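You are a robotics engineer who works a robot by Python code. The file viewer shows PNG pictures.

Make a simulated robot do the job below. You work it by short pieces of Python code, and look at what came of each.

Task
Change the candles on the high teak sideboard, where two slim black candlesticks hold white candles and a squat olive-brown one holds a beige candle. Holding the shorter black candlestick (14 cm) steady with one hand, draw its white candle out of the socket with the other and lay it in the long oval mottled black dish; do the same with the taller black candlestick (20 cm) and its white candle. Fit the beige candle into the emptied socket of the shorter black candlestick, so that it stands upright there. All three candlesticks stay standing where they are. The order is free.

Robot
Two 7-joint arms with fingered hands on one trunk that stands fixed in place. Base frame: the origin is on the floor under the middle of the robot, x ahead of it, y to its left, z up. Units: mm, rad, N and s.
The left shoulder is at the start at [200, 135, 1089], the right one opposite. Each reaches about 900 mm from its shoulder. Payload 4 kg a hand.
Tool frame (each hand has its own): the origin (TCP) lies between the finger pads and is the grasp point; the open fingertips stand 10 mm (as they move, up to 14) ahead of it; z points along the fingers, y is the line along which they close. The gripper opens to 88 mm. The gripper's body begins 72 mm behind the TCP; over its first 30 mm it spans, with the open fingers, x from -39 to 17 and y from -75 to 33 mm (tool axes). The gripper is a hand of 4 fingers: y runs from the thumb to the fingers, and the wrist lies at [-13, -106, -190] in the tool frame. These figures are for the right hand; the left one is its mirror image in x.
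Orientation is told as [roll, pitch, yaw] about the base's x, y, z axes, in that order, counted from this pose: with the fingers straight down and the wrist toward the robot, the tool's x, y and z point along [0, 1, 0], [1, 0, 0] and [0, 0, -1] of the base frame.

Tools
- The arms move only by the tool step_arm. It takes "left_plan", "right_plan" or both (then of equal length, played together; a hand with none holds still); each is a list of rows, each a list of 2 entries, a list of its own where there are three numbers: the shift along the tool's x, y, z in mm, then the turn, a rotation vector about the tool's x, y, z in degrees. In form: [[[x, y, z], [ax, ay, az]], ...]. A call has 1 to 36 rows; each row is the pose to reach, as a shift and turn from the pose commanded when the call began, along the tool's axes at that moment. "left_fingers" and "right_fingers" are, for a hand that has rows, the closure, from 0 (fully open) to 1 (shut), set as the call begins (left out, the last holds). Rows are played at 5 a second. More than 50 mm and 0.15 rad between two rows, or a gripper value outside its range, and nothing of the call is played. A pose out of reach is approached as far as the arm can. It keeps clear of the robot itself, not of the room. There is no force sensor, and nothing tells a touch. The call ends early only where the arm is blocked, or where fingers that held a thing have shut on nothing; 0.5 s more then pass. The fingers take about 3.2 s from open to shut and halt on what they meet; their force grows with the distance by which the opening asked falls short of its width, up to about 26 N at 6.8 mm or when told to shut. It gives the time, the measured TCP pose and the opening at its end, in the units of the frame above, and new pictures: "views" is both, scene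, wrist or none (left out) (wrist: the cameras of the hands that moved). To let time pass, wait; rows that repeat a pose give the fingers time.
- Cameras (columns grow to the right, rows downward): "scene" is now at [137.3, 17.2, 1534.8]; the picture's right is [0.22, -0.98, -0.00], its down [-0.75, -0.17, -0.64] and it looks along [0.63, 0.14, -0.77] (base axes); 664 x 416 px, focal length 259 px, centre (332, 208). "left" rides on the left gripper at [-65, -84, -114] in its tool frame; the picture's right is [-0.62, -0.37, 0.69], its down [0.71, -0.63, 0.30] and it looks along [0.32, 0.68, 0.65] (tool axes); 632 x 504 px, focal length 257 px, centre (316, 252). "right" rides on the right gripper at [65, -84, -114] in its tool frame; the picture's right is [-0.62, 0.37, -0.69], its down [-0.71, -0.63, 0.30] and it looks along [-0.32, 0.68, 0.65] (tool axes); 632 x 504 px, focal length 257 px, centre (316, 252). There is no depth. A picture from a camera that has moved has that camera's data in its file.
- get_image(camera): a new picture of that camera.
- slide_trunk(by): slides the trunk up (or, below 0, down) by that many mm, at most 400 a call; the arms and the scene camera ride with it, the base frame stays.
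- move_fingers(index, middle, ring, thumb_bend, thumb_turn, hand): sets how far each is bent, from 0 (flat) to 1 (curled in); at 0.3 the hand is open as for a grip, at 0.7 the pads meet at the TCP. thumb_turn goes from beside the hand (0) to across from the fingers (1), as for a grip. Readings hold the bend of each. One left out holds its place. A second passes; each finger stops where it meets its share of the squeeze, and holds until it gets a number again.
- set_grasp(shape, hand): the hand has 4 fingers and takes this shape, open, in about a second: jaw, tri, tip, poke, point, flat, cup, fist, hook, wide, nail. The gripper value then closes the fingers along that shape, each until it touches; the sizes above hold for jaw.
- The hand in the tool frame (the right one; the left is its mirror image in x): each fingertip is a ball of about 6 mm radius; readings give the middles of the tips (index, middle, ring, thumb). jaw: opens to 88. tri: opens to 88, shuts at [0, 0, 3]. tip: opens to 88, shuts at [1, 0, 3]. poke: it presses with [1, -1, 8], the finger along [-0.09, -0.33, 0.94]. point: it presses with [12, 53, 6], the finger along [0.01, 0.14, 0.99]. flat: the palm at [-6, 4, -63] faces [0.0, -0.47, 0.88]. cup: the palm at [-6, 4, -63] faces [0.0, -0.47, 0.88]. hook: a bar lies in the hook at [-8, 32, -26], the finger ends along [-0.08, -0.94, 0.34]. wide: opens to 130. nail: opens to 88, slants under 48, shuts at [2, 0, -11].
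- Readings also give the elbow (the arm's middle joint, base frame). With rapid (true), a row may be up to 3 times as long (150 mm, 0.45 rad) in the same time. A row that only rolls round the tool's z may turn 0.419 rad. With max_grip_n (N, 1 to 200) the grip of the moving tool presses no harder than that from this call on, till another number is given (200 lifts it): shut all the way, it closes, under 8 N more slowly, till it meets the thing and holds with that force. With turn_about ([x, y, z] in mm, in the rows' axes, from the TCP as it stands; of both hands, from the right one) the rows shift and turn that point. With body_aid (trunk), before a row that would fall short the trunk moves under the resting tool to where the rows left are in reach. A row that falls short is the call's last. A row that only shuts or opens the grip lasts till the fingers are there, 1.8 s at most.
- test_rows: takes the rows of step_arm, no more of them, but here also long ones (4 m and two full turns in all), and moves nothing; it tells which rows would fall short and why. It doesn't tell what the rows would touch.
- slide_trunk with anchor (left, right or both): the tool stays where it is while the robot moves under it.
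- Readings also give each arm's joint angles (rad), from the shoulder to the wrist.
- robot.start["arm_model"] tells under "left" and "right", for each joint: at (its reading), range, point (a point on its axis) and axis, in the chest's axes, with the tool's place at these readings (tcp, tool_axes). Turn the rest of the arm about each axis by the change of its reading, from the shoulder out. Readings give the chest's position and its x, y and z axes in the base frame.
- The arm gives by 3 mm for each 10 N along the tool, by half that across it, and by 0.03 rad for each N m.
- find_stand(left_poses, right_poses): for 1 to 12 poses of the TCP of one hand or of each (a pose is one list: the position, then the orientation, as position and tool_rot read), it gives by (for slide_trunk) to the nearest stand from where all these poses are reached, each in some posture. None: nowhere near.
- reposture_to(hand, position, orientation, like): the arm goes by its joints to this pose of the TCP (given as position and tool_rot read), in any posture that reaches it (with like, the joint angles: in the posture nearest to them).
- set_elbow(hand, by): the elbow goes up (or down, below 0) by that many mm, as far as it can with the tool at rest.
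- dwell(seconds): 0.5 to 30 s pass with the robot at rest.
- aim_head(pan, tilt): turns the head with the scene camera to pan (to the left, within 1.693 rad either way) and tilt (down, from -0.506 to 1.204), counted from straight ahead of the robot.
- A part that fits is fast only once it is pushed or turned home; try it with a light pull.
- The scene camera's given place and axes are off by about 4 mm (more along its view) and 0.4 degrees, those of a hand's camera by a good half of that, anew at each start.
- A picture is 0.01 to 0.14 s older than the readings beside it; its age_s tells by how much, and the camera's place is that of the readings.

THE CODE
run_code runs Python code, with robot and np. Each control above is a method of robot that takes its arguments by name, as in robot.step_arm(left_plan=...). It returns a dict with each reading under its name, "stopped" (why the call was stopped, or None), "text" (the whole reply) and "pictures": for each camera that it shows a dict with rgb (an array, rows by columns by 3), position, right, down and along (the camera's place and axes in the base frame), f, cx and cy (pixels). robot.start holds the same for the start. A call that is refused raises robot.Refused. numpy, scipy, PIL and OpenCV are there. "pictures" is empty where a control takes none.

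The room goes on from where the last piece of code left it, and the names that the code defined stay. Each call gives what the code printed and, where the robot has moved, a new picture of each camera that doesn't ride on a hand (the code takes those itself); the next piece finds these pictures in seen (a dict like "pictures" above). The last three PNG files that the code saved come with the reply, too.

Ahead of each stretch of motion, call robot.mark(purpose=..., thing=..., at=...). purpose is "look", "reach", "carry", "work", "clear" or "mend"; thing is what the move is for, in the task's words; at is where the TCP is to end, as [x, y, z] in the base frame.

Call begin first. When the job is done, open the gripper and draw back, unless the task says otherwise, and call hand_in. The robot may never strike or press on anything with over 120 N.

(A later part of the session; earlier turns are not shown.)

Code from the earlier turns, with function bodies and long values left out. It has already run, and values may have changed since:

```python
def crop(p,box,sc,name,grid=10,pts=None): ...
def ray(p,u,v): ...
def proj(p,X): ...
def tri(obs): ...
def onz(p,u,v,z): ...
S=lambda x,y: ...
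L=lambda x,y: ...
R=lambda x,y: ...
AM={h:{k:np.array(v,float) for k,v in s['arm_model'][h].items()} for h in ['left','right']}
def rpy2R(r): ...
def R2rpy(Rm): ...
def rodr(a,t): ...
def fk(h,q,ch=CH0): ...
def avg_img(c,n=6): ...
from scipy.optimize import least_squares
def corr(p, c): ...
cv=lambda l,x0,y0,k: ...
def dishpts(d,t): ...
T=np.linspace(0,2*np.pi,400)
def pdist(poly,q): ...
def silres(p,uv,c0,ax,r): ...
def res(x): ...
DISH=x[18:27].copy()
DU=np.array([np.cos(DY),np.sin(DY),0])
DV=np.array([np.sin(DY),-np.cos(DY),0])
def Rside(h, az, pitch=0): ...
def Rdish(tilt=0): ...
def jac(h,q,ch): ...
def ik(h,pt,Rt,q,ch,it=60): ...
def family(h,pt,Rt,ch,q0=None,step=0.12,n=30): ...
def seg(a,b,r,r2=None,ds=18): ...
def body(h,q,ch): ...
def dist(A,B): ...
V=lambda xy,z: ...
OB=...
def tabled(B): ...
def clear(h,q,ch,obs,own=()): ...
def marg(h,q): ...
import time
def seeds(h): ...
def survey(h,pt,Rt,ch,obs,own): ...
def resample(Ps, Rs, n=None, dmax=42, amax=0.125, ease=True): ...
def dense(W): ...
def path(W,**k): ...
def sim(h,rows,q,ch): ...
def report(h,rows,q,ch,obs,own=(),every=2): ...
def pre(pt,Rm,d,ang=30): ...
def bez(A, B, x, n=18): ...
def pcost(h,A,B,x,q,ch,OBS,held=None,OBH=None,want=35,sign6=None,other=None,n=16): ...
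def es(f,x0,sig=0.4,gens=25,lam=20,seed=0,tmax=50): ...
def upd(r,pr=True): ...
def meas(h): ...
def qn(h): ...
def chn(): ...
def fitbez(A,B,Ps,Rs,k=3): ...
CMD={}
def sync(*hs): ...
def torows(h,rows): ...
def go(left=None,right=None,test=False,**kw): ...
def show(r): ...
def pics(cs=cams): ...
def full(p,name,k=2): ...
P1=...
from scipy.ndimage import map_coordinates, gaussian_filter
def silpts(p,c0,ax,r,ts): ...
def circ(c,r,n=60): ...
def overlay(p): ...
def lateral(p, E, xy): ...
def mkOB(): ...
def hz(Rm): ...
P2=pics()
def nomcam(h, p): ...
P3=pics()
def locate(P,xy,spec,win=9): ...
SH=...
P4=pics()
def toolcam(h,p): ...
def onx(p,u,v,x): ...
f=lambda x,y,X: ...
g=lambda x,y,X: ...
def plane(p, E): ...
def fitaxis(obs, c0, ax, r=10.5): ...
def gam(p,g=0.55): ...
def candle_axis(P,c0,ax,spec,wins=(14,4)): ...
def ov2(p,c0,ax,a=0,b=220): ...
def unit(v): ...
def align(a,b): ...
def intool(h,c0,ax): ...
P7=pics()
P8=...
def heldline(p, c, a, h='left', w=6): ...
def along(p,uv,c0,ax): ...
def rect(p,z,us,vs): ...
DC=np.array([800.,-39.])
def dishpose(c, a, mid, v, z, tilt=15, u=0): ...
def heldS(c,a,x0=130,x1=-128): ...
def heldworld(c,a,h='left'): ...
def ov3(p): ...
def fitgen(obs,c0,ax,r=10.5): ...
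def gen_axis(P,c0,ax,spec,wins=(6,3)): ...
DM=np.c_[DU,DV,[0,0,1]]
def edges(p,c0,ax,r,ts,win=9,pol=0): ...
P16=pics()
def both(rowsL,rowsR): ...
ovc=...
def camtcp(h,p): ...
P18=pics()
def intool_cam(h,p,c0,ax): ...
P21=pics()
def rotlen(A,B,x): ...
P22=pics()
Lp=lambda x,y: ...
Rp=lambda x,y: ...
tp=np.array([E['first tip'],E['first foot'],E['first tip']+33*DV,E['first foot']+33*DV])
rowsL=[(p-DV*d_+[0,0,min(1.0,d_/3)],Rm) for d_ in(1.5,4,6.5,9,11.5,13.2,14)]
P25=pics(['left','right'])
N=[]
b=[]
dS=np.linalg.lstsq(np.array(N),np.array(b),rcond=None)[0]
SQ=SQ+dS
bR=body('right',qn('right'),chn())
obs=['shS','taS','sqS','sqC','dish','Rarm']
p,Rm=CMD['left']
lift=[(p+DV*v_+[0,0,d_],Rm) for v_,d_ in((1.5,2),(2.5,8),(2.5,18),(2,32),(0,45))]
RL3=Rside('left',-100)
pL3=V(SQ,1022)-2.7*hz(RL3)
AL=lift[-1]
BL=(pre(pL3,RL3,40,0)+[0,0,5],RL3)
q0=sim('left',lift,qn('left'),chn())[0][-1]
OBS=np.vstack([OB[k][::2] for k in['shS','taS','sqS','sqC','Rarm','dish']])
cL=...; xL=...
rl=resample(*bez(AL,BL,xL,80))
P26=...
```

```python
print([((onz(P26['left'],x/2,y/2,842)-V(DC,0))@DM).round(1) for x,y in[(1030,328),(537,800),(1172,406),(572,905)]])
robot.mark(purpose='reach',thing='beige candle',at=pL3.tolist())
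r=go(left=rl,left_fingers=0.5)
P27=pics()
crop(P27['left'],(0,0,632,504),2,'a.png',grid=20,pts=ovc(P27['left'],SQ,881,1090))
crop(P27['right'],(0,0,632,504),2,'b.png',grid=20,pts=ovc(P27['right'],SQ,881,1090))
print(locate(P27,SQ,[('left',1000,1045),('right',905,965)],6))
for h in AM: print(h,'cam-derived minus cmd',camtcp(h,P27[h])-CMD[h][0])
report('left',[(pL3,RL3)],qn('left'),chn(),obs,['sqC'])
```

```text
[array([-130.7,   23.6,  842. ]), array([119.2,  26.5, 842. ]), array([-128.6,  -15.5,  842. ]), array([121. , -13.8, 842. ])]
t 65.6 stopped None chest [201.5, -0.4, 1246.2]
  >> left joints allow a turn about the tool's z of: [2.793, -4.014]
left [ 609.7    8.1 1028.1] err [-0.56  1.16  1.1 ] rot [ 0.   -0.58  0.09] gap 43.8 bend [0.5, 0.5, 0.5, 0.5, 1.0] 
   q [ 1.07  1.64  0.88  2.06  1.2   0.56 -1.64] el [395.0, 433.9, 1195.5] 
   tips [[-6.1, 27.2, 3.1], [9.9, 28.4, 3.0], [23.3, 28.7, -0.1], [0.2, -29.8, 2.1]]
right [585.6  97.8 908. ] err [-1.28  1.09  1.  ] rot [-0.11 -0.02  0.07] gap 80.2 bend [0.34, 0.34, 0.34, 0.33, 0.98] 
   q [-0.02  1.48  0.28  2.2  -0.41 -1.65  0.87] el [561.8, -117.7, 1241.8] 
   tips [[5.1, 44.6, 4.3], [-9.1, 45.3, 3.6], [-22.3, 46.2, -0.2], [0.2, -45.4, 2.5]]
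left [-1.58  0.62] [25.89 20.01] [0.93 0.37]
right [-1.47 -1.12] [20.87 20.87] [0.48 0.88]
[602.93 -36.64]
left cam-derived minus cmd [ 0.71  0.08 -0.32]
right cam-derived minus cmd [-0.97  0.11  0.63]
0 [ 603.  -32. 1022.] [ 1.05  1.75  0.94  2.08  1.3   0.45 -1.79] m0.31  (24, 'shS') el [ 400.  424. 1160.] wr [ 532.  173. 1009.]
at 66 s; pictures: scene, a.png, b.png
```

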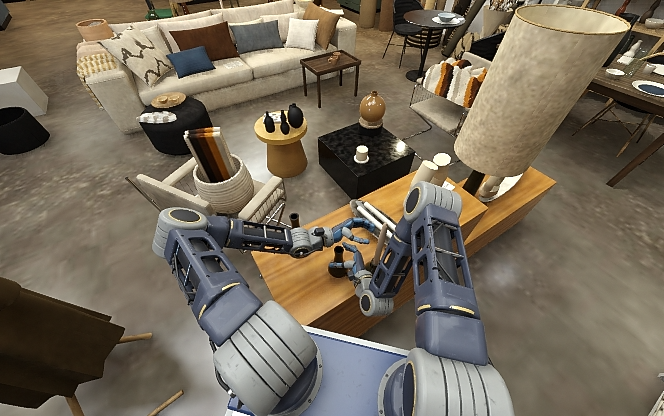

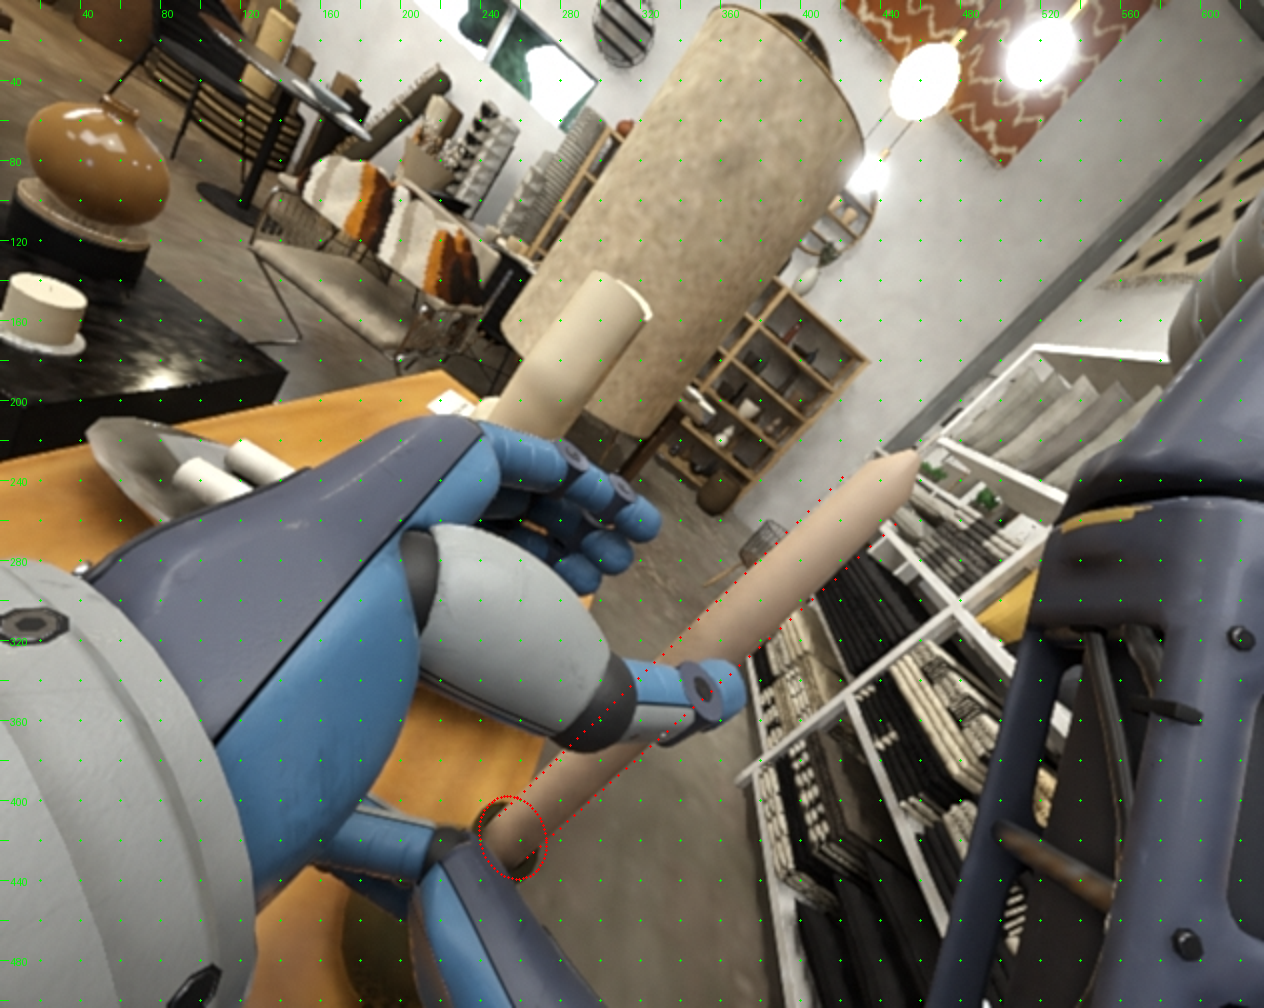

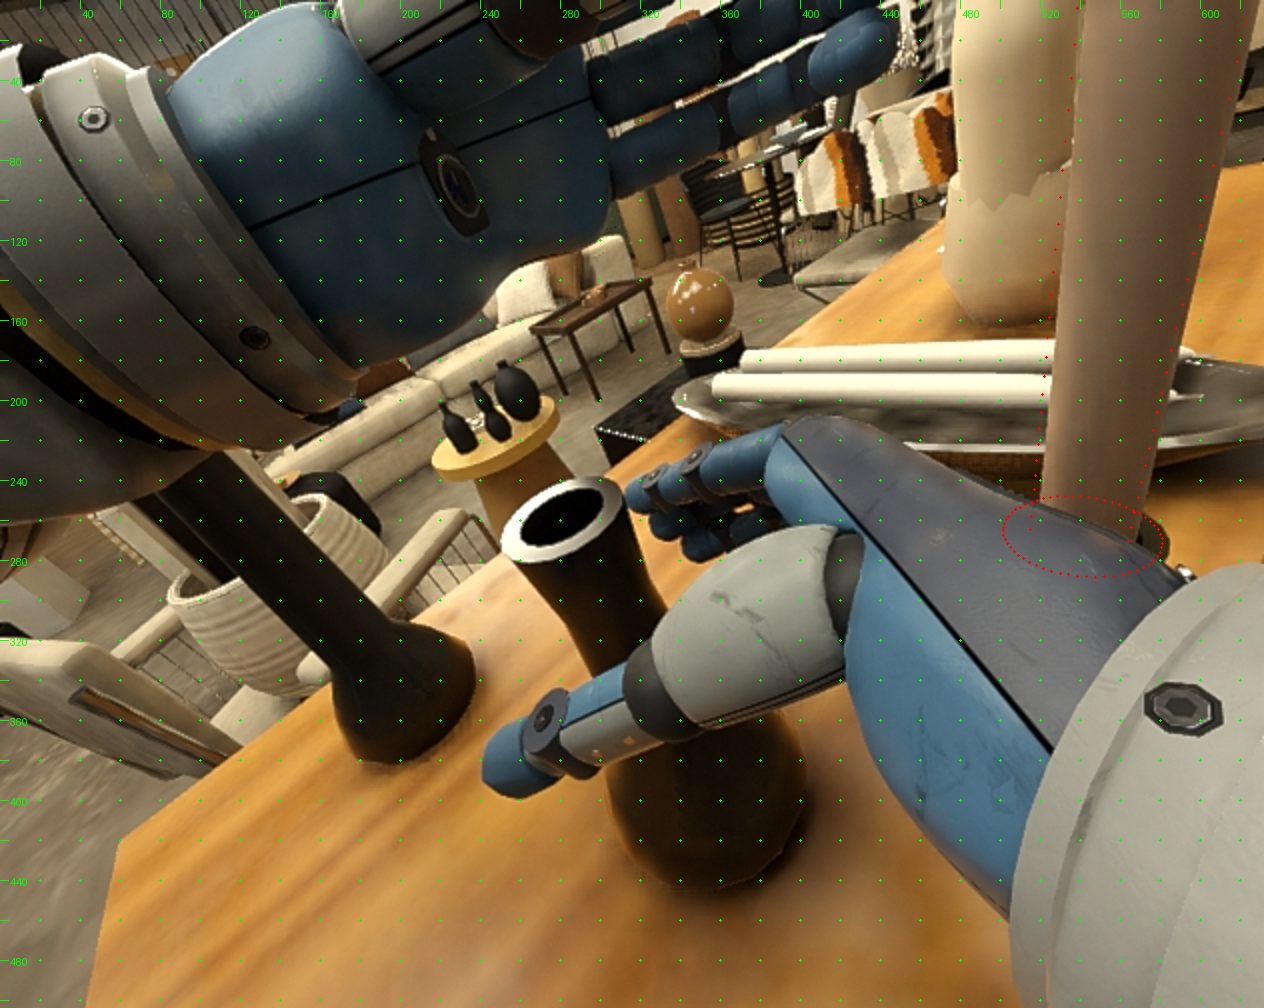

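```python
SQ=np.array([603.1,-35.6]);pL3=V(SQ,1022)-2.5*hz(RL3)+[0,-0.6,0]
robot.mark(purpose='reach',thing='beige candle',at=pL3.tolist())
r=go(left=path([CMD['left'],(pL3,RL3)],n=5),right=[CMD['right']]*5,left_fingers=0.6,right_fingers=0.58)
P28=pics()
c0,ax=candle_axis(P28,V(SQ,881),np.array([0,0,1.]),[('left',158,180),('left',20,75),('right',22,85)],wins=(6,3))
intool('left',c0,ax);intool_cam('left',P28['left'],c0,ax)
print('prior');intool('left',V(SQ,881),[0,0,1]);intool_cam('left',P28['left'],V(SQ,881),[0,0,1])
intool('right',V(SH,941),[0,0,1]);intool_cam('right',P28['right'],V(SH,941),[0,0,1]);intool_cam('right',P3['right'],V(SH,941),[0,0,1])
def refov(): return np.vstack(silpts(toolcam('left',P28['left']),np.array([0,-1.1,2.3]),[-1,0,0],10.5,np.arange(-130,80,4)))
crop(P28['left'],(200,150,500,480),3,'a.png',grid=20,pts=refov())
crop(P28['right'],(0,0,632,504),2,'b.png',grid=20,pts=ov2(P28['right'],c0,ax))
crop(P28['scene'],(320,200,410,290),10,'c.png')
```

```text
t 67.1 stopped None chest [201.5, -0.4, 1246.2]
  >> left joints allow a turn about the tool's z of: [0.873, -3.491]
  >> right joints allow a turn about the tool's z of: [1.396, -2.443]
left [ 603.5  -33.5 1023.1] err [-0.03  0.24  1.1 ] rot [ 0.15 -0.43  0.15] gap 36.4 bend [0.54, 0.54, 0.54, 0.52, 1.0] 
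   q [ 1.06  1.76  0.94  2.09  1.31  0.43 -1.81] el [394.2, 426.3, 1157.5] 
   tips [[-5.1, 23.1, 3.2], [9.0, 23.1, 2.6], [22.8, 24.0, 0.0], [0.0, -23.9, 1.6]]
right [585.6  97.8 908. ] err [-1.28  1.09  1.  ] rot [-0.   -0.06  0.07] gap 35.5 bend [0.55, 0.54, 0.53, 0.55, 1.0] 
   q [-0.02  1.48  0.28  2.2  -0.41 -1.65  0.87] el [561.8, -117.7, 1241.8] 
   tips [[4.5, 21.9, 3.4], [-9.3, 22.9, 2.7], [-23.0, 25.0, -0.5], [0.0, -21.8, 1.3]]
axis [607.1 -40.2 881. ] [ -3.7    4.05 100.  ] r 10.96 [ 0.71  0.31  0.55  0.29  0.29 -0.76 -0.43  0.15 -0.4  -0.1   0.04 -0.61  0.14]
in tool [ 0.   -1.47  1.22] [-99.86  -3.63  -3.73]
in tool (cam) [ 0.   -1.66  0.73] [-99.87  -3.72  -3.5 ]
prior
in tool [ 0.   -0.03  2.14] [-100.      0.7    -0.38]
in tool (cam) [ 0.   -0.29  1.6 ] [-100.      0.62   -0.16]
in tool [ 0.    0.06 -1.21] [ 93.98   0.1  -34.18]
in tool (cam) [ 0.   -0.54 -0.33] [ 93.86   0.1  -34.51]
in tool (cam) [ 0.   -2.34 -4.45] [ 93.85   0.21 -34.52]
at 67 s; pictures: scene, a.png, b.png, c.png
```

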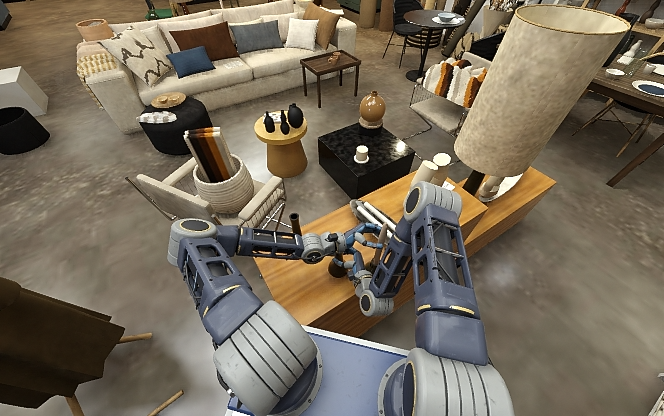

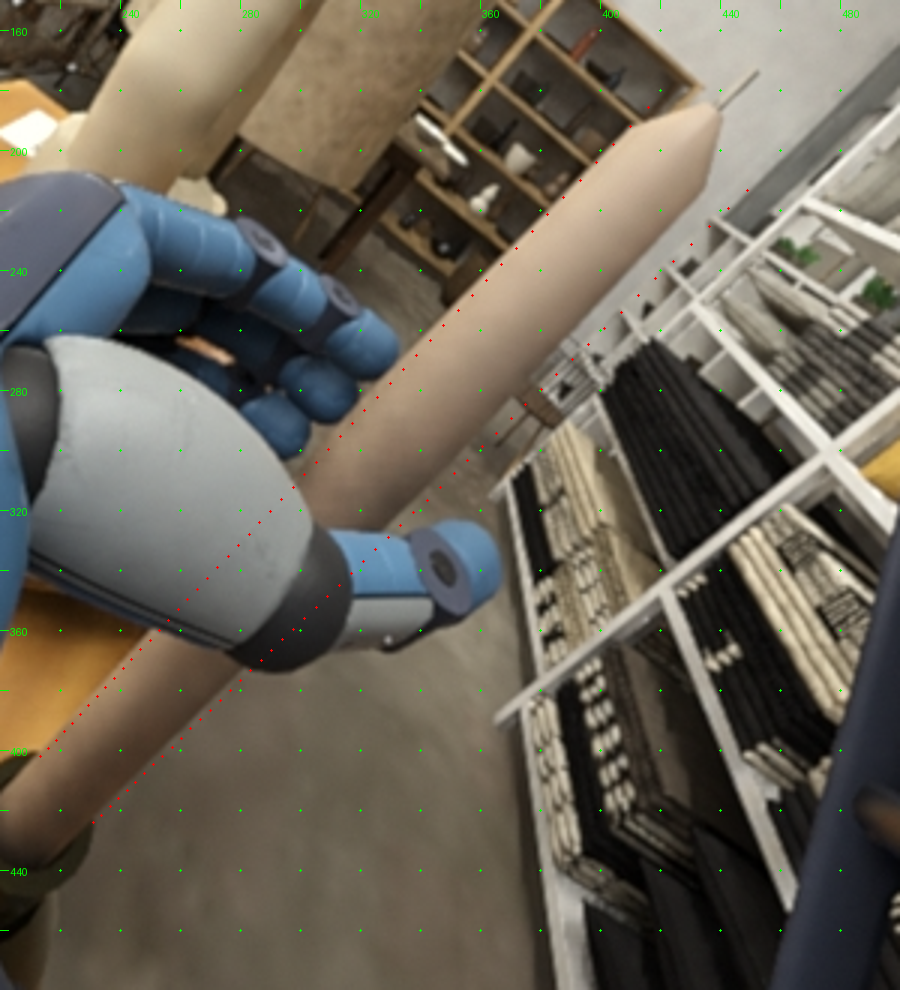

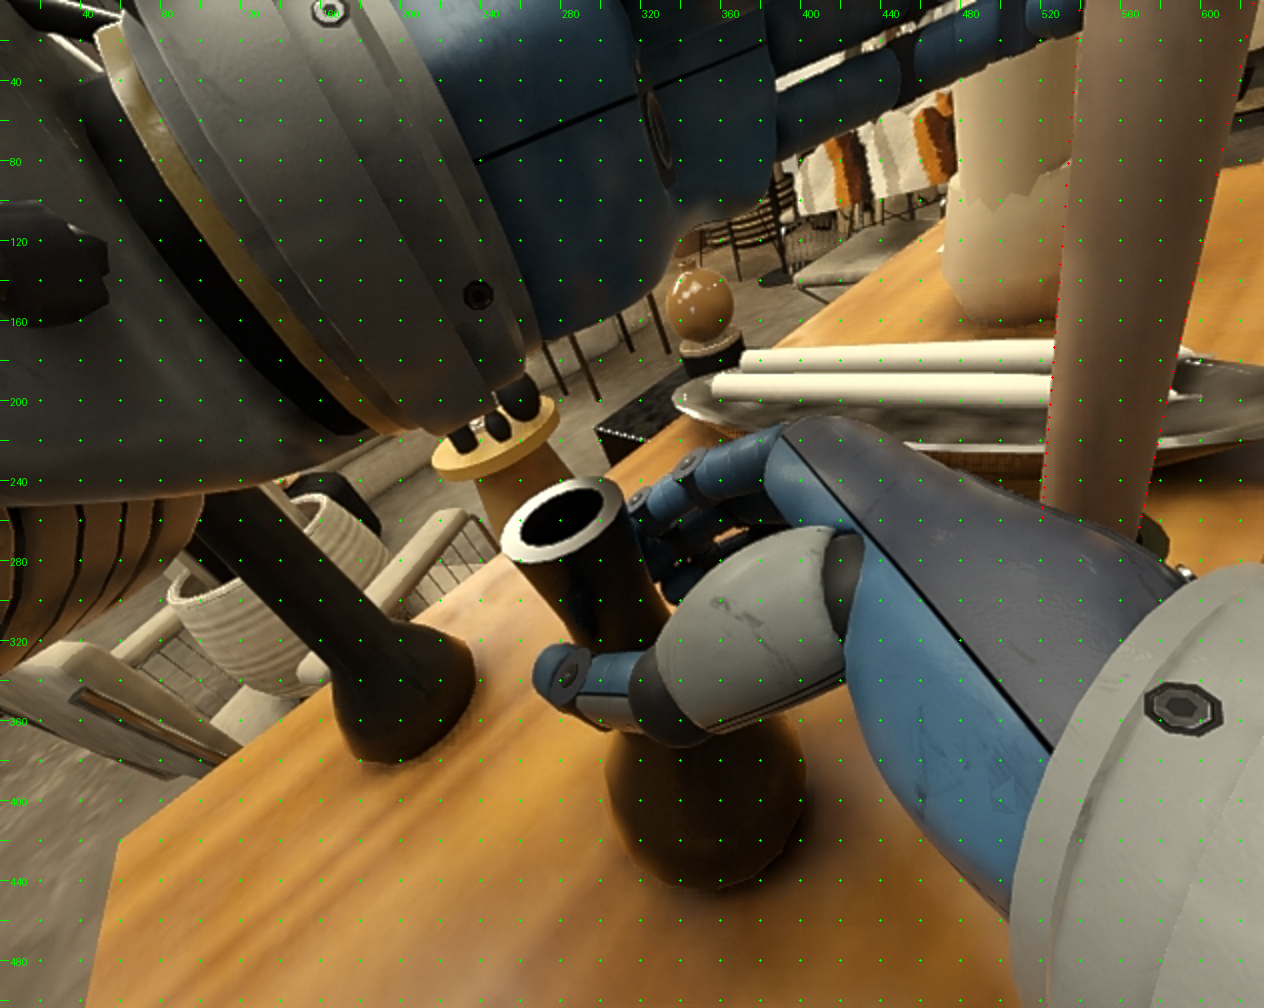

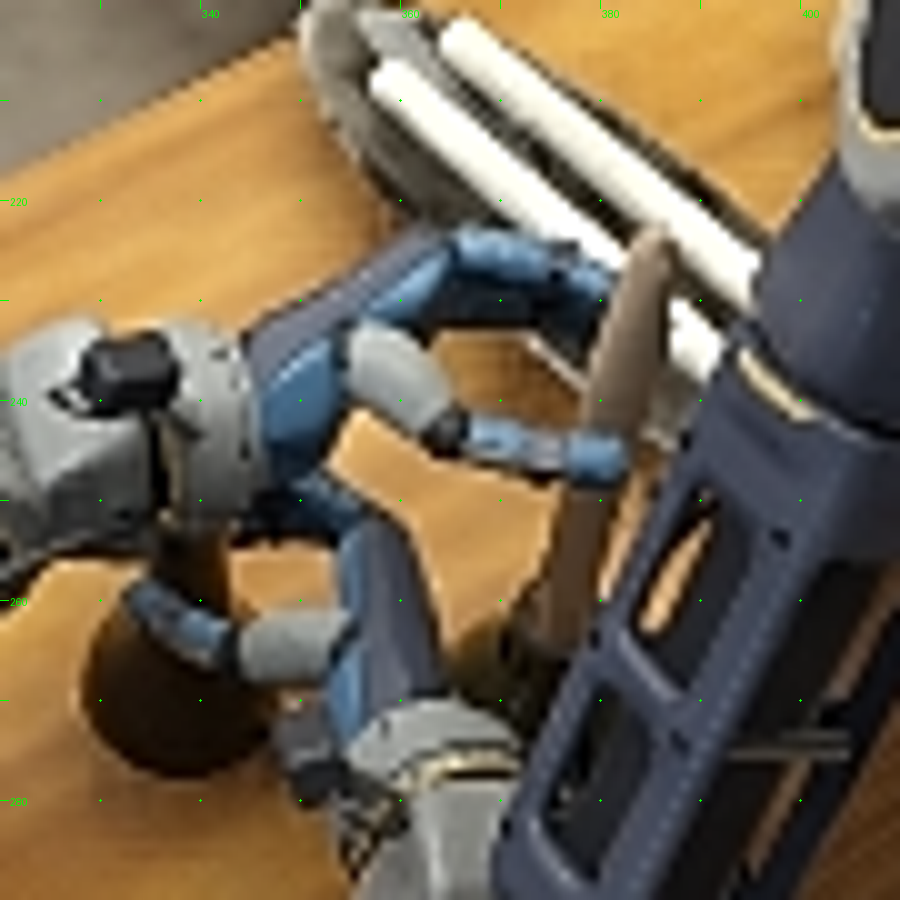

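```python
pL3=CMD['left'][0]-1.2*RL3[:,2]+0.6*RL3[:,1]
robot.mark(purpose='reach',thing='beige candle',at=pL3.tolist())
r=go(left=[(pL3,RL3)]*2,left_fingers=0.68)
P29=pics(['left'])
q=toolcam('left',P29['left']);E_=edges(q,np.array([0,-1.1,2.3]),[-1,0,0],10.5,np.linspace(-120,-70,60),5);E2=edges(q,np.array([0,-1.1,2.3]),[-1,0,0],10.5,np.linspace(15,38,60),5)
def miss(q,E):
    o=[]
    for uv in E:
        a_,d=ray(q,*uv);d2=unit(d[1:]);nn=np.array([-d2[1],d2[0]]);o.append((a_[1:]-[-1.1,2.3])@nn)
    o=np.array(o);return (o[:2]+o[2:])/2,abs(o[:2]-o[2:]),nn
print(miss(q,E_),miss(q,E2))
if abs(miss(q,E2)[0].mean())<1.3:
    r=go(left=[CMD['left']],right=[CMD['right']],left_fingers=1,right_fingers=1,max_grip_n=10)
P30=pics()
crop(P29['left'],(200,150,500,480),3,'a.png',grid=20,pts=refov())
crop(P30['left'],(200,150,500,480),3,'b.png',grid=20,pts=refov())
crop(P30['right'],(0,0,632,504),2,'c.png',grid=20,pts=ovc(P30['right'],SQ,881,1090))
```

```text
t 68.0 stopped None chest [201.5, -0.4, 1246.2]
  >> left joints allow a turn about the tool's z of: [0.873, -3.491]
left [ 603.4  -33.2 1022.3] err [-0.93 -0.54  0.3 ] rot [ 0.15 -0.43  0.15] gap 29.6 bend [0.57, 0.56, 0.57, 0.57, 1.0] 
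   q [ 1.06  1.76  0.94  2.09  1.3   0.44 -1.8 ] el [399.7, 426.2, 1158.6] 
   tips [[-5.2, 20.5, 3.6], [9.2, 21.4, 3.2], [22.1, 21.1, -0.1], [0.1, -19.4, 2.0]]
right [585.6  97.8 908. ] err [-1.28  1.09  1.  ] rot [-0.   -0.06  0.07] gap 37.3 bend [0.53, 0.53, 0.53, 0.52, 1.0] 
   q [-0.02  1.48  0.28  2.2  -0.41 -1.65  0.87] el [561.8, -117.7, 1241.8] 
   tips [[4.7, 24.0, 4.0], [-8.6, 25.0, 3.4], [-23.0, 25.0, -0.5], [-0.5, -24.8, 2.1]]
(array([ 0.07, -0.34]), array([20.85, 21.15]), array([-0.77,  0.64])) (array([0.37, 0.47]), array([22.67, 22.15]), array([-0.77,  0.64]))
t 69.6 stopped None chest [201.5, -0.4, 1246.2]
  >> left joints allow a turn about the tool's z of: [0.873, -3.491]
  >> right joints allow a turn about the tool's z of: [1.396, -2.269]
left [ 603.4  -33.3 1022.3] err [-0.93 -0.64  0.3 ] rot [ 0.13 -0.55  0.15] gap 14.8 bend [0.65, 0.65, 0.65, 0.62, 1.0] 
   q [ 1.06  1.76  0.94  2.09  1.3   0.44 -1.8 ] el [399.7, 426.2, 1158.6] 
   tips [[-4.4, 11.6, 1.9], [9.3, 11.6, 2.9], [22.8, 12.4, -0.4], [0.0, -15.2, 1.0]]
right [585.7  97.8 907.9] err [-1.18  1.09  0.9 ] rot [-0.13 -0.08  0.07] gap 24.9 bend [0.6, 0.6, 0.6, 0.58, 1.0] 
   q [-0.02  1.48  0.28  2.2  -0.41 -1.65  0.87] el [561.8, -117.7, 1241.8] 
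   tips [[5.2, 18.0, 3.2], [-10.2, 16.0, 3.2], [-23.3, 16.7, -0.5], [0.0, -19.5, 1.4]]
at 70 s; pictures: scene, a.png, b.png, c.png
```

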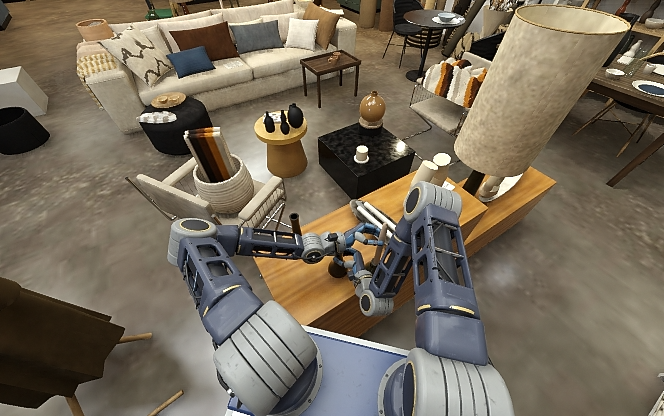

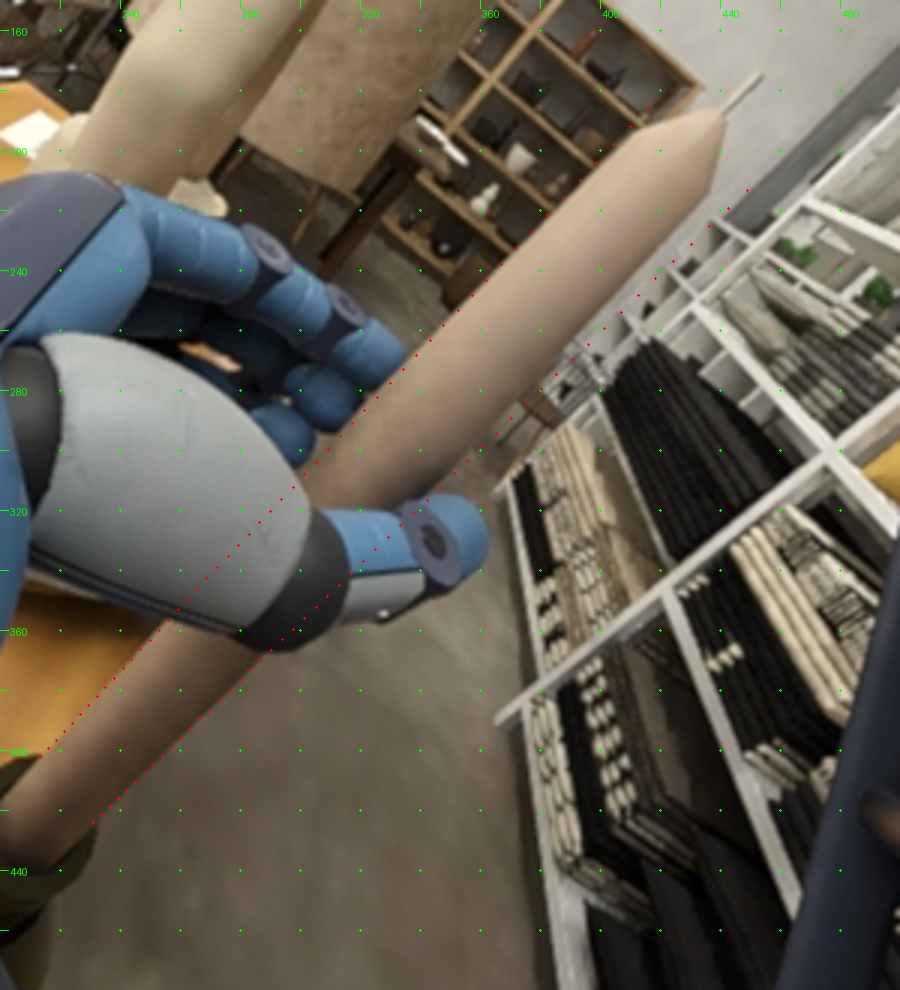

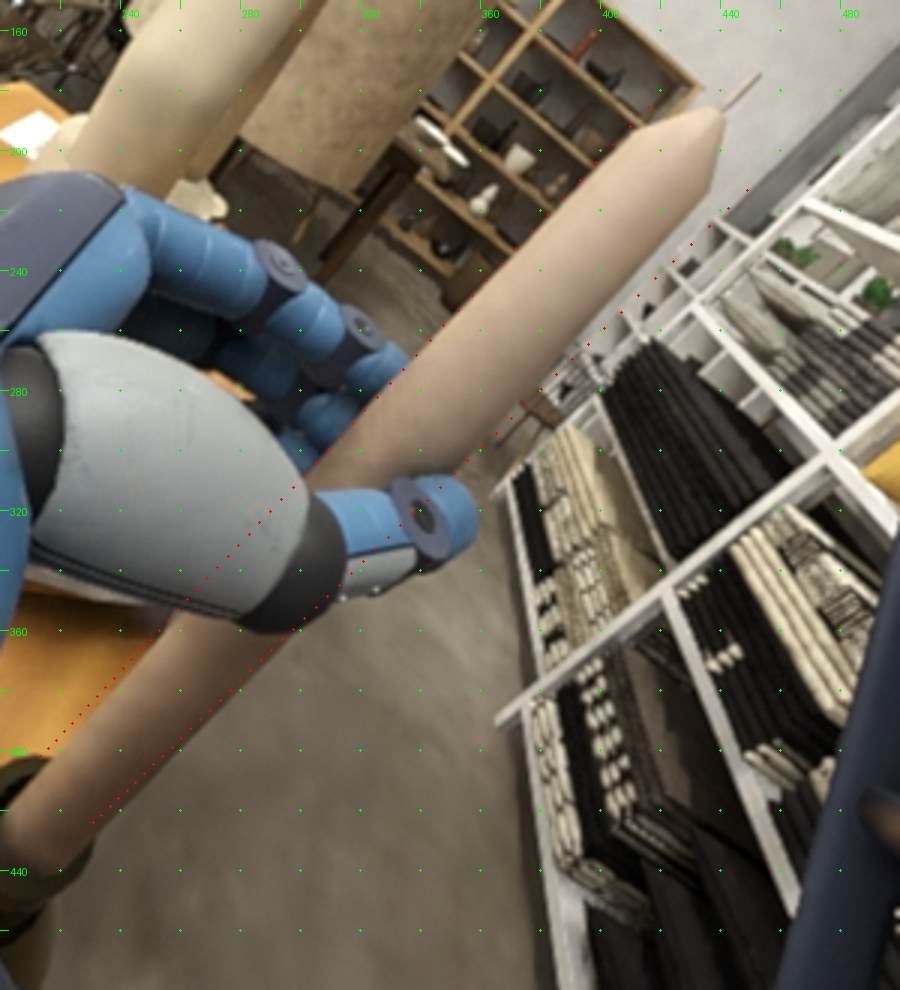

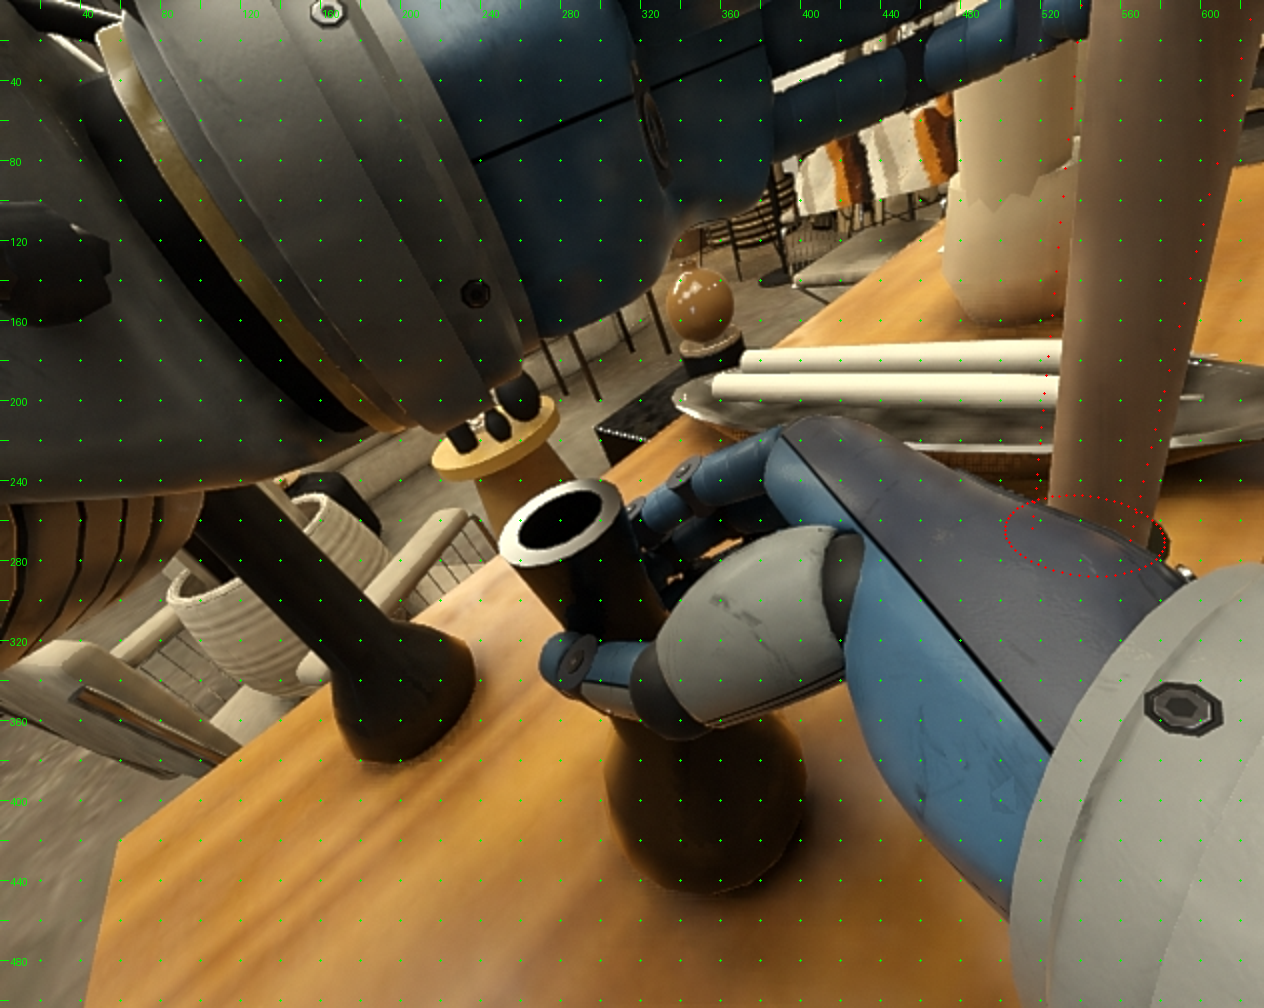

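```python
def rimfit(p,c,r_out=17.1,r_in=11.7,use=(0,1)):
    # edge points of the socket rim near the model, in picture p
    img=gaussian_filter((p['rgb'].astype(float)/255)**0.5*255,(0.6,0.6,0));out=[]
    for k,rad in enumerate((r_out,r_in)):
        if k not in use: continue
        U=proj(p,circ(c,rad,73));tg_=np.gradient(U,axis=0);nn=np.c_[-tg_[:,1],tg_[:,0]];nn/=np.linalg.norm(nn,axis=1)[:,None]
        nn*=np.sign(((U-U.mean(0))*nn).sum(1))[:,None]
        offs=np.arange(-3,3.01,.2);X=U[:,None]+offs[None,:,None]*nn[:,None]
        I=np.stack([map_coordinates(img[...,j],[X[...,1]-.5,X[...,0]-.5],order=3) for j in range(3)],-1)
        G=np.linalg.norm(np.gradient(I,axis=1),axis=2) if k==0 else np.gradient(I.mean(2),axis=1)
        out+=[(rad,X[i,G[i].argmax()]) for i in range(72)]
    return out
def rimsolve(p,c,fixz=True):
    c=np.array(c,float)
    for it in range(3):
        o=rimfit(p,c,use=(1,))
        def f(y): return [np.linalg.norm(onz(p,*uv,c[2])[:2]-y[:2])-y[2] for rad,uv in o]
        so=least_squares(f,[c[0],c[1],11.7],loss='soft_l1',f_scale=0.2);c[:2]=so.x[:2]
    return c,so.x[2],np.abs(so.fun).mean()
print(rimsolve(P30['right'],V(SH,941)),rimsolve(P16['right'],V(SH,941)))
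c=np.array([0,-1.6,2.2]);a=unit([-1,0.02,-0.01]);H=heldS(c,a,167,-95)
bR=body('right',qn('right'),chn());P_,A_=fk('right',qn('right'),chn())[2:]
OB['Rarm']=np.vstack([bR['arm'],bR['hand'],bR['fing'],seg(P_[3]-A_[3]*20,P_[3]+A_[3]*20,52)])
p0=CMD['left'][0];pI=V(SH,1022+85+25)-2.2*hz(RL3)+[4,0,0]
up=[(p0+[0,0,d_],RL3) for d_ in(3,8,15,24,34)]
W=[up[-1],(p0+[1,1,48],RL3),(p0+[14,14,90],RL3),(p0+[16,40,120],RL3),(p0+[2,90,124],RL3),(pI,RL3)]
rl=path(W,dmax=24)
QL=report('left',up+rl,qn('left'),chn(),['shS','taS','Rarm'],every=2)
print([round(dist(np.c_[H[:,:3]@Rm.T+p,H[:,3]],OB['Rarm'])) for p,Rm in up+rl])
go(up+rl+[(pI-[0,0,50],RL3)],test=True)
```

```text
(array([582.91,  95.74, 941.  ]), np.float64(11.243361289624074), np.float64(0.1886496537482378)) (array([585.93,  96.97, 941.  ]), np.float64(11.296078396735348), np.float64(0.2181972225143053))
0 [ 604.  -33. 1025.] [ 1.05  1.75  0.94  2.08  1.31  0.44 -1.79] m0.31  (27, 'shS') el [ 400.  425. 1162.] wr [ 533.  173. 1012.]
2 [ 604.  -33. 1037.] [ 1.06  1.74  0.97  2.11  1.33  0.42 -1.79] m0.32  (25, 'Rarm') el [ 398.  428. 1167.] wr [ 533.  173. 1024.]
4 [ 604.  -33. 1056.] [ 1.08  1.72  1.01  2.15  1.37  0.38 -1.81] m0.34  (19, 'Rarm') el [ 395.  432. 1175.] wr [ 533.  173. 1043.]
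6 [ 608.  -30. 1082.] [ 1.09  1.68  1.06  2.18  1.41  0.36 -1.79] m0.38  (17, 'Rarm') el [ 393.  436. 1191.] wr [ 537.  176. 1069.]
8 [ 619.  -14. 1121.] [ 1.11  1.56  1.11  2.19  1.39  0.38 -1.66] m0.37  (31, 'Rarm') el [ 391.  442. 1234.] wr [ 548.  191. 1108.]
10 [ 618.   20. 1144.] [ 1.16  1.43  1.09  2.2   1.28  0.48 -1.46] m0.37  (63, 'Rarm') el [ 374.  451. 1282.] wr [ 547.  225. 1131.]
12 [ 605.   62. 1146.] [ 1.23  1.33  1.02  2.2   1.15  0.6  -1.33] m0.36  (101, 'Rarm') el [ 348.  459. 1313.] wr [ 534.  267. 1133.]
14 [ 592.   94. 1135.] [ 1.28  1.3   0.95  2.18  1.06  0.69 -1.27] m0.38  (107, 'taS') el [ 330.  464. 1322.] wr [ 521.  299. 1122.]
15 [ 590.   99. 1132.] [ 1.29  1.3   0.94  2.18  1.04  0.71 -1.27] m0.39  (105, 'taS') el [ 327.  465. 1322.] wr [ 518.  304. 1119.]
[27, 26, 25, 24, 24, 25, 29, 28, 29, 27, 21, 21, 30, 37, 41, 44]
every row is in reach
at 70 s; pictures: scene
```

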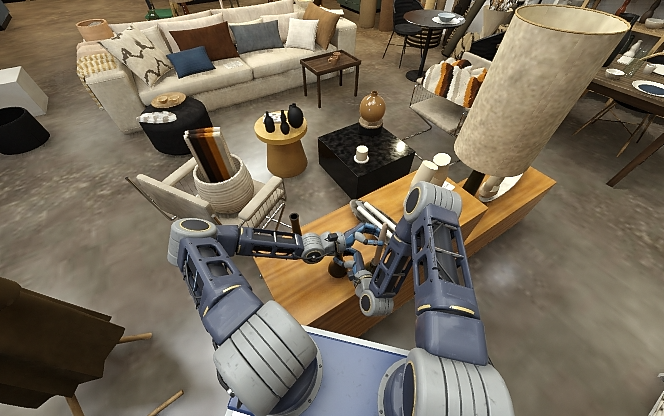

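```python
robot.mark(purpose='work',thing='beige candle (draw out of the squat candlestick)',at=up[-1][0].tolist())
r=go(left=[(p0+[0,0,d_],RL3) for d_ in(3,8,15,23,30,34)])
P31=pics()
crop(P31['left'],(150,150,500,504),3,'a.png',grid=20,pts=np.vstack([refov(),proj(P31['left'],circ(V(SQ,881),17))]))
crop(P31['right'],(0,0,632,504),2,'c.png',grid=20,pts=ovc(P31['right'],SQ,881,1090))
```

```text
t 71.3 stopped None chest [201.5, -0.4, 1246.2]
  >> left joints allow a turn about the tool's z of: [2.793, -3.491]
left [ 603.7  -32.8 1056. ] err [-0.63 -0.14  0.  ] rot [ 0.15 -0.43  0.15] gap 14.1 bend [0.65, 0.65, 0.66, 0.62, 1.0] 
   q [ 1.09  1.73  1.01  2.15  1.38  0.37 -1.83] el [392.9, 433.0, 1174.1] 
   tips [[-4.4, 11.6, 1.9], [8.7, 10.8, 3.1], [23.0, 11.6, -0.3], [-0.7, -14.2, 1.6]]
right [585.6  97.7 908. ] err [-1.28  0.99  1.  ] rot [-0.15  0.05  0.07] gap 23.7 bend [0.6, 0.6, 0.6, 0.59, 1.0] 
   q [-0.02  1.48  0.28  2.2  -0.41 -1.65  0.87] el [561.8, -117.7, 1241.8] 
   tips [[4.8, 17.6, 2.8], [-10.2, 16.0, 3.2], [-23.3, 16.7, -0.5], [0.0, -19.5, 1.4]]
at 71 s; pictures: scene, a.png, c.png
```

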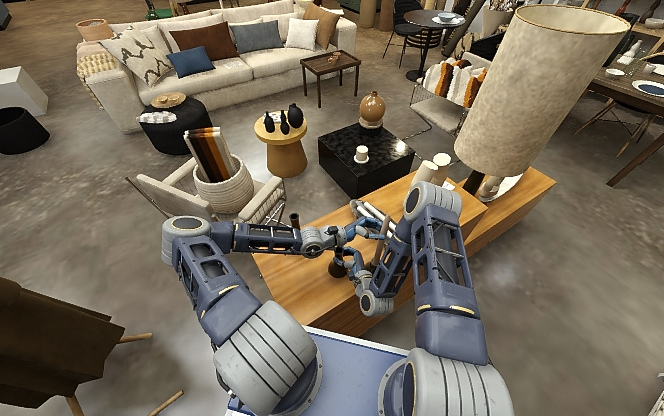

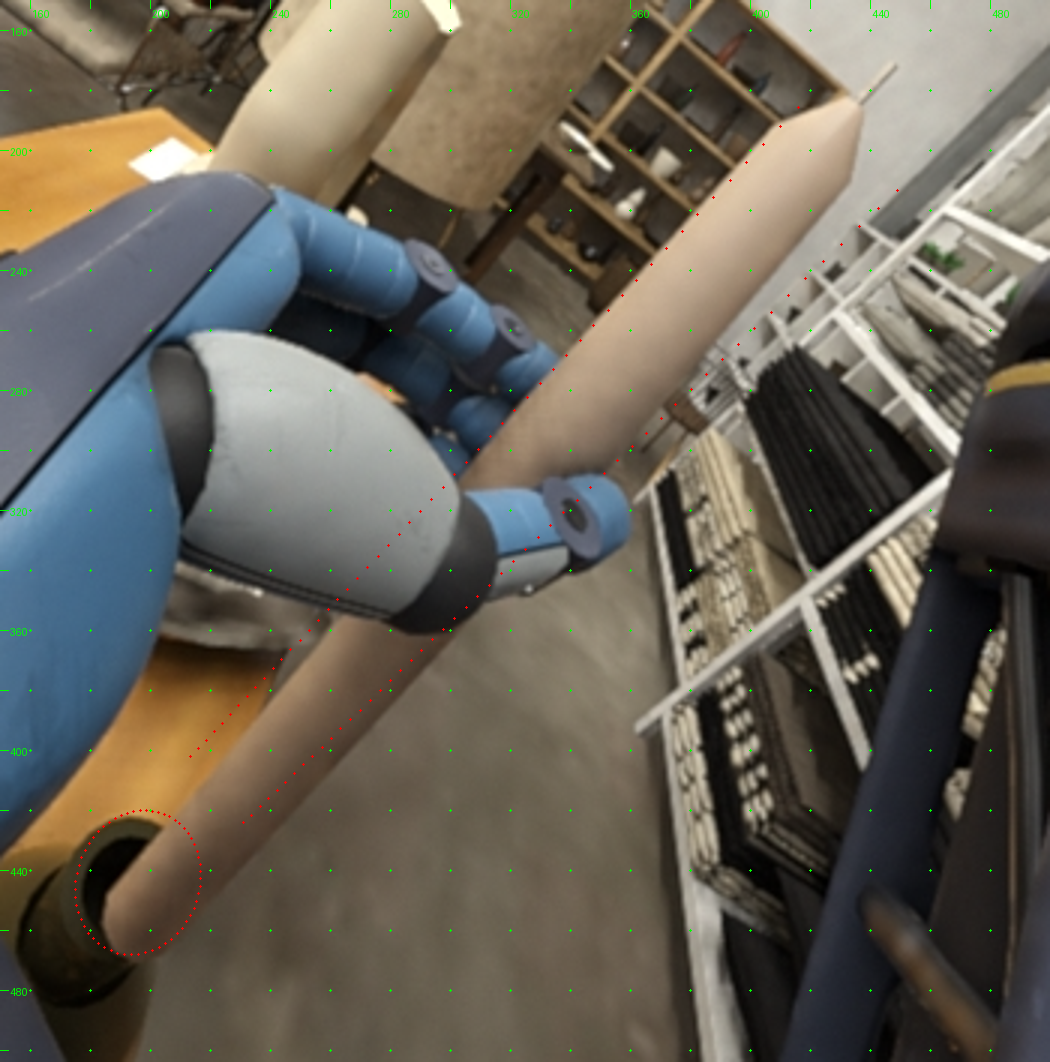

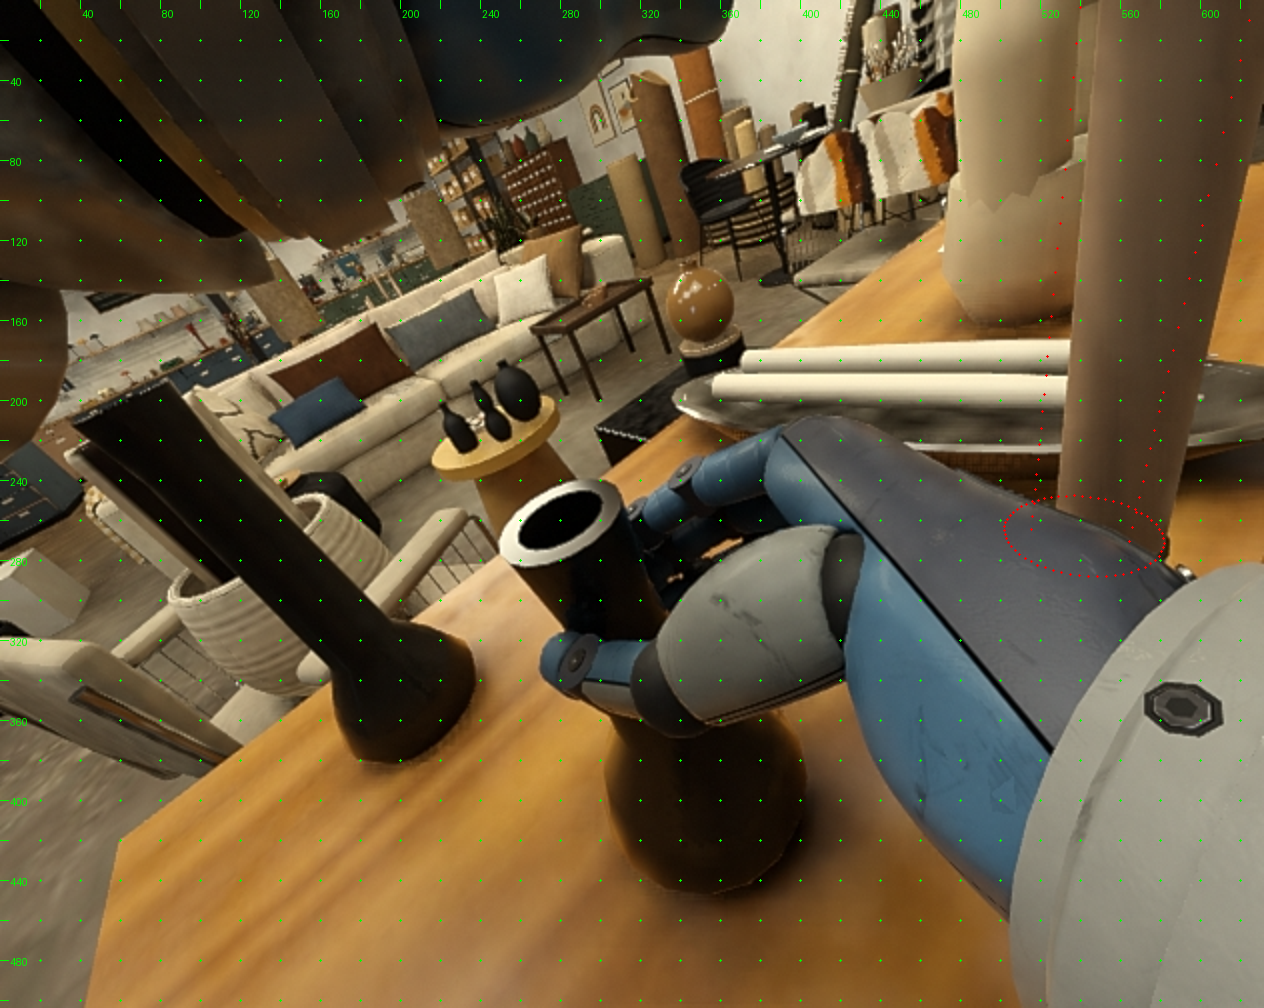

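```python
c=np.array([0,-1.8,2.2]);a=unit([-1,0.028,-0.035])
SK=rimsolve(P31['right'],V([583.5,96],941))[0];print(SK)
RI=align(RL3@a,[0,0,1])@RL3;pI=V([584,96.2],1130)-RI@c
W=[CMD['left'],(p0+[1,1,48],RL3),(p0+[16,14,90],RL3),(p0+[17,40,120],RI),(p0+[2,90,123],RI),(pI,RI)]
robot.mark(purpose='carry',thing='beige candle to the shorter black candlestick',at=(pI-[0,0,48]).tolist())
r=go(left=path(W,dmax=26))
P32=pics()
cw,aw=heldworld(c,a);c0=cw+aw*(941-cw[2])/aw[2];ax=aw/aw[2]
c0,ax=candle_axis(P32,c0,ax,[('left',208,230),('left',40,120),('right',35,100)],wins=(8,4,2))
intool('left',c0,ax);intool_cam('left',P32['left'],c0,ax)
print(rimsolve(P32['right'],SK))
crop(P32['left'],(150,150,500,504),3,'a.png',grid=20,pts=np.vstack([ov2(P32['left'],c0,ax,0,270),proj(P32['left'],circ(SK,17))]))
crop(P32['right'],(50,0,400,350),3,'b.png',grid=20,pts=np.vstack([ov2(P32['right'],c0,ax),proj(P32['right'],circ(SK,17))]))
```

```text
[582.97  95.66 941.  ]
t 73.8 stopped None chest [201.4, -0.3, 1246.2]
  >> left joints allow a turn about the tool's z of: [3.316, -3.84]
left [ 583.9   98.1 1130.8] err [-2.25  0.05  0.67] rot [ 0.03 -0.41  0.06] gap 14.4 bend [0.65, 0.66, 0.66, 0.62, 1.0] 
   q [ 1.3   1.3   0.94  2.2   1.04  0.69 -1.32] el [321.6, 466.5, 1325.7] 
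   tips [[-4.4, 11.6, 1.9], [8.7, 10.8, 3.1], [23.0, 11.6, -0.3], [0.0, -15.4, 3.0]]
right [585.5  97.8 908. ] err [-1.38  1.09  1.  ] rot [-0.15  0.05  0.07] gap 24.0 bend [0.59, 0.6, 0.6, 0.59, 1.0] 
   q [-0.02  1.48  0.28  2.2  -0.41 -1.65  0.87] el [561.8, -117.7, 1241.8] 
   tips [[5.7, 17.5, 3.6], [-10.2, 16.0, 3.2], [-23.3, 16.7, -0.5], [0.0, -19.5, 1.4]]
axis [586.69  96.78 941.  ] [ -2.6   1.1 100. ] r 10.64 [-0.32  0.88  0.12 -0.08  0.77 -0.7  -0.13  0.62 -0.31 -0.21 -0.25 -0.38  0.04]
in tool [ 0.   -2.24 -0.39] [-99.9    0.75  -4.31]
in tool (cam) [ 0.  -4.1  0.9] [-99.91   0.66  -4.2 ]
(array([582.9 ,  95.69, 941.  ]), np.float64(11.236950355457932), np.float64(0.2022135821403682))
at 74 s; pictures: scene, a.png, b.png
```

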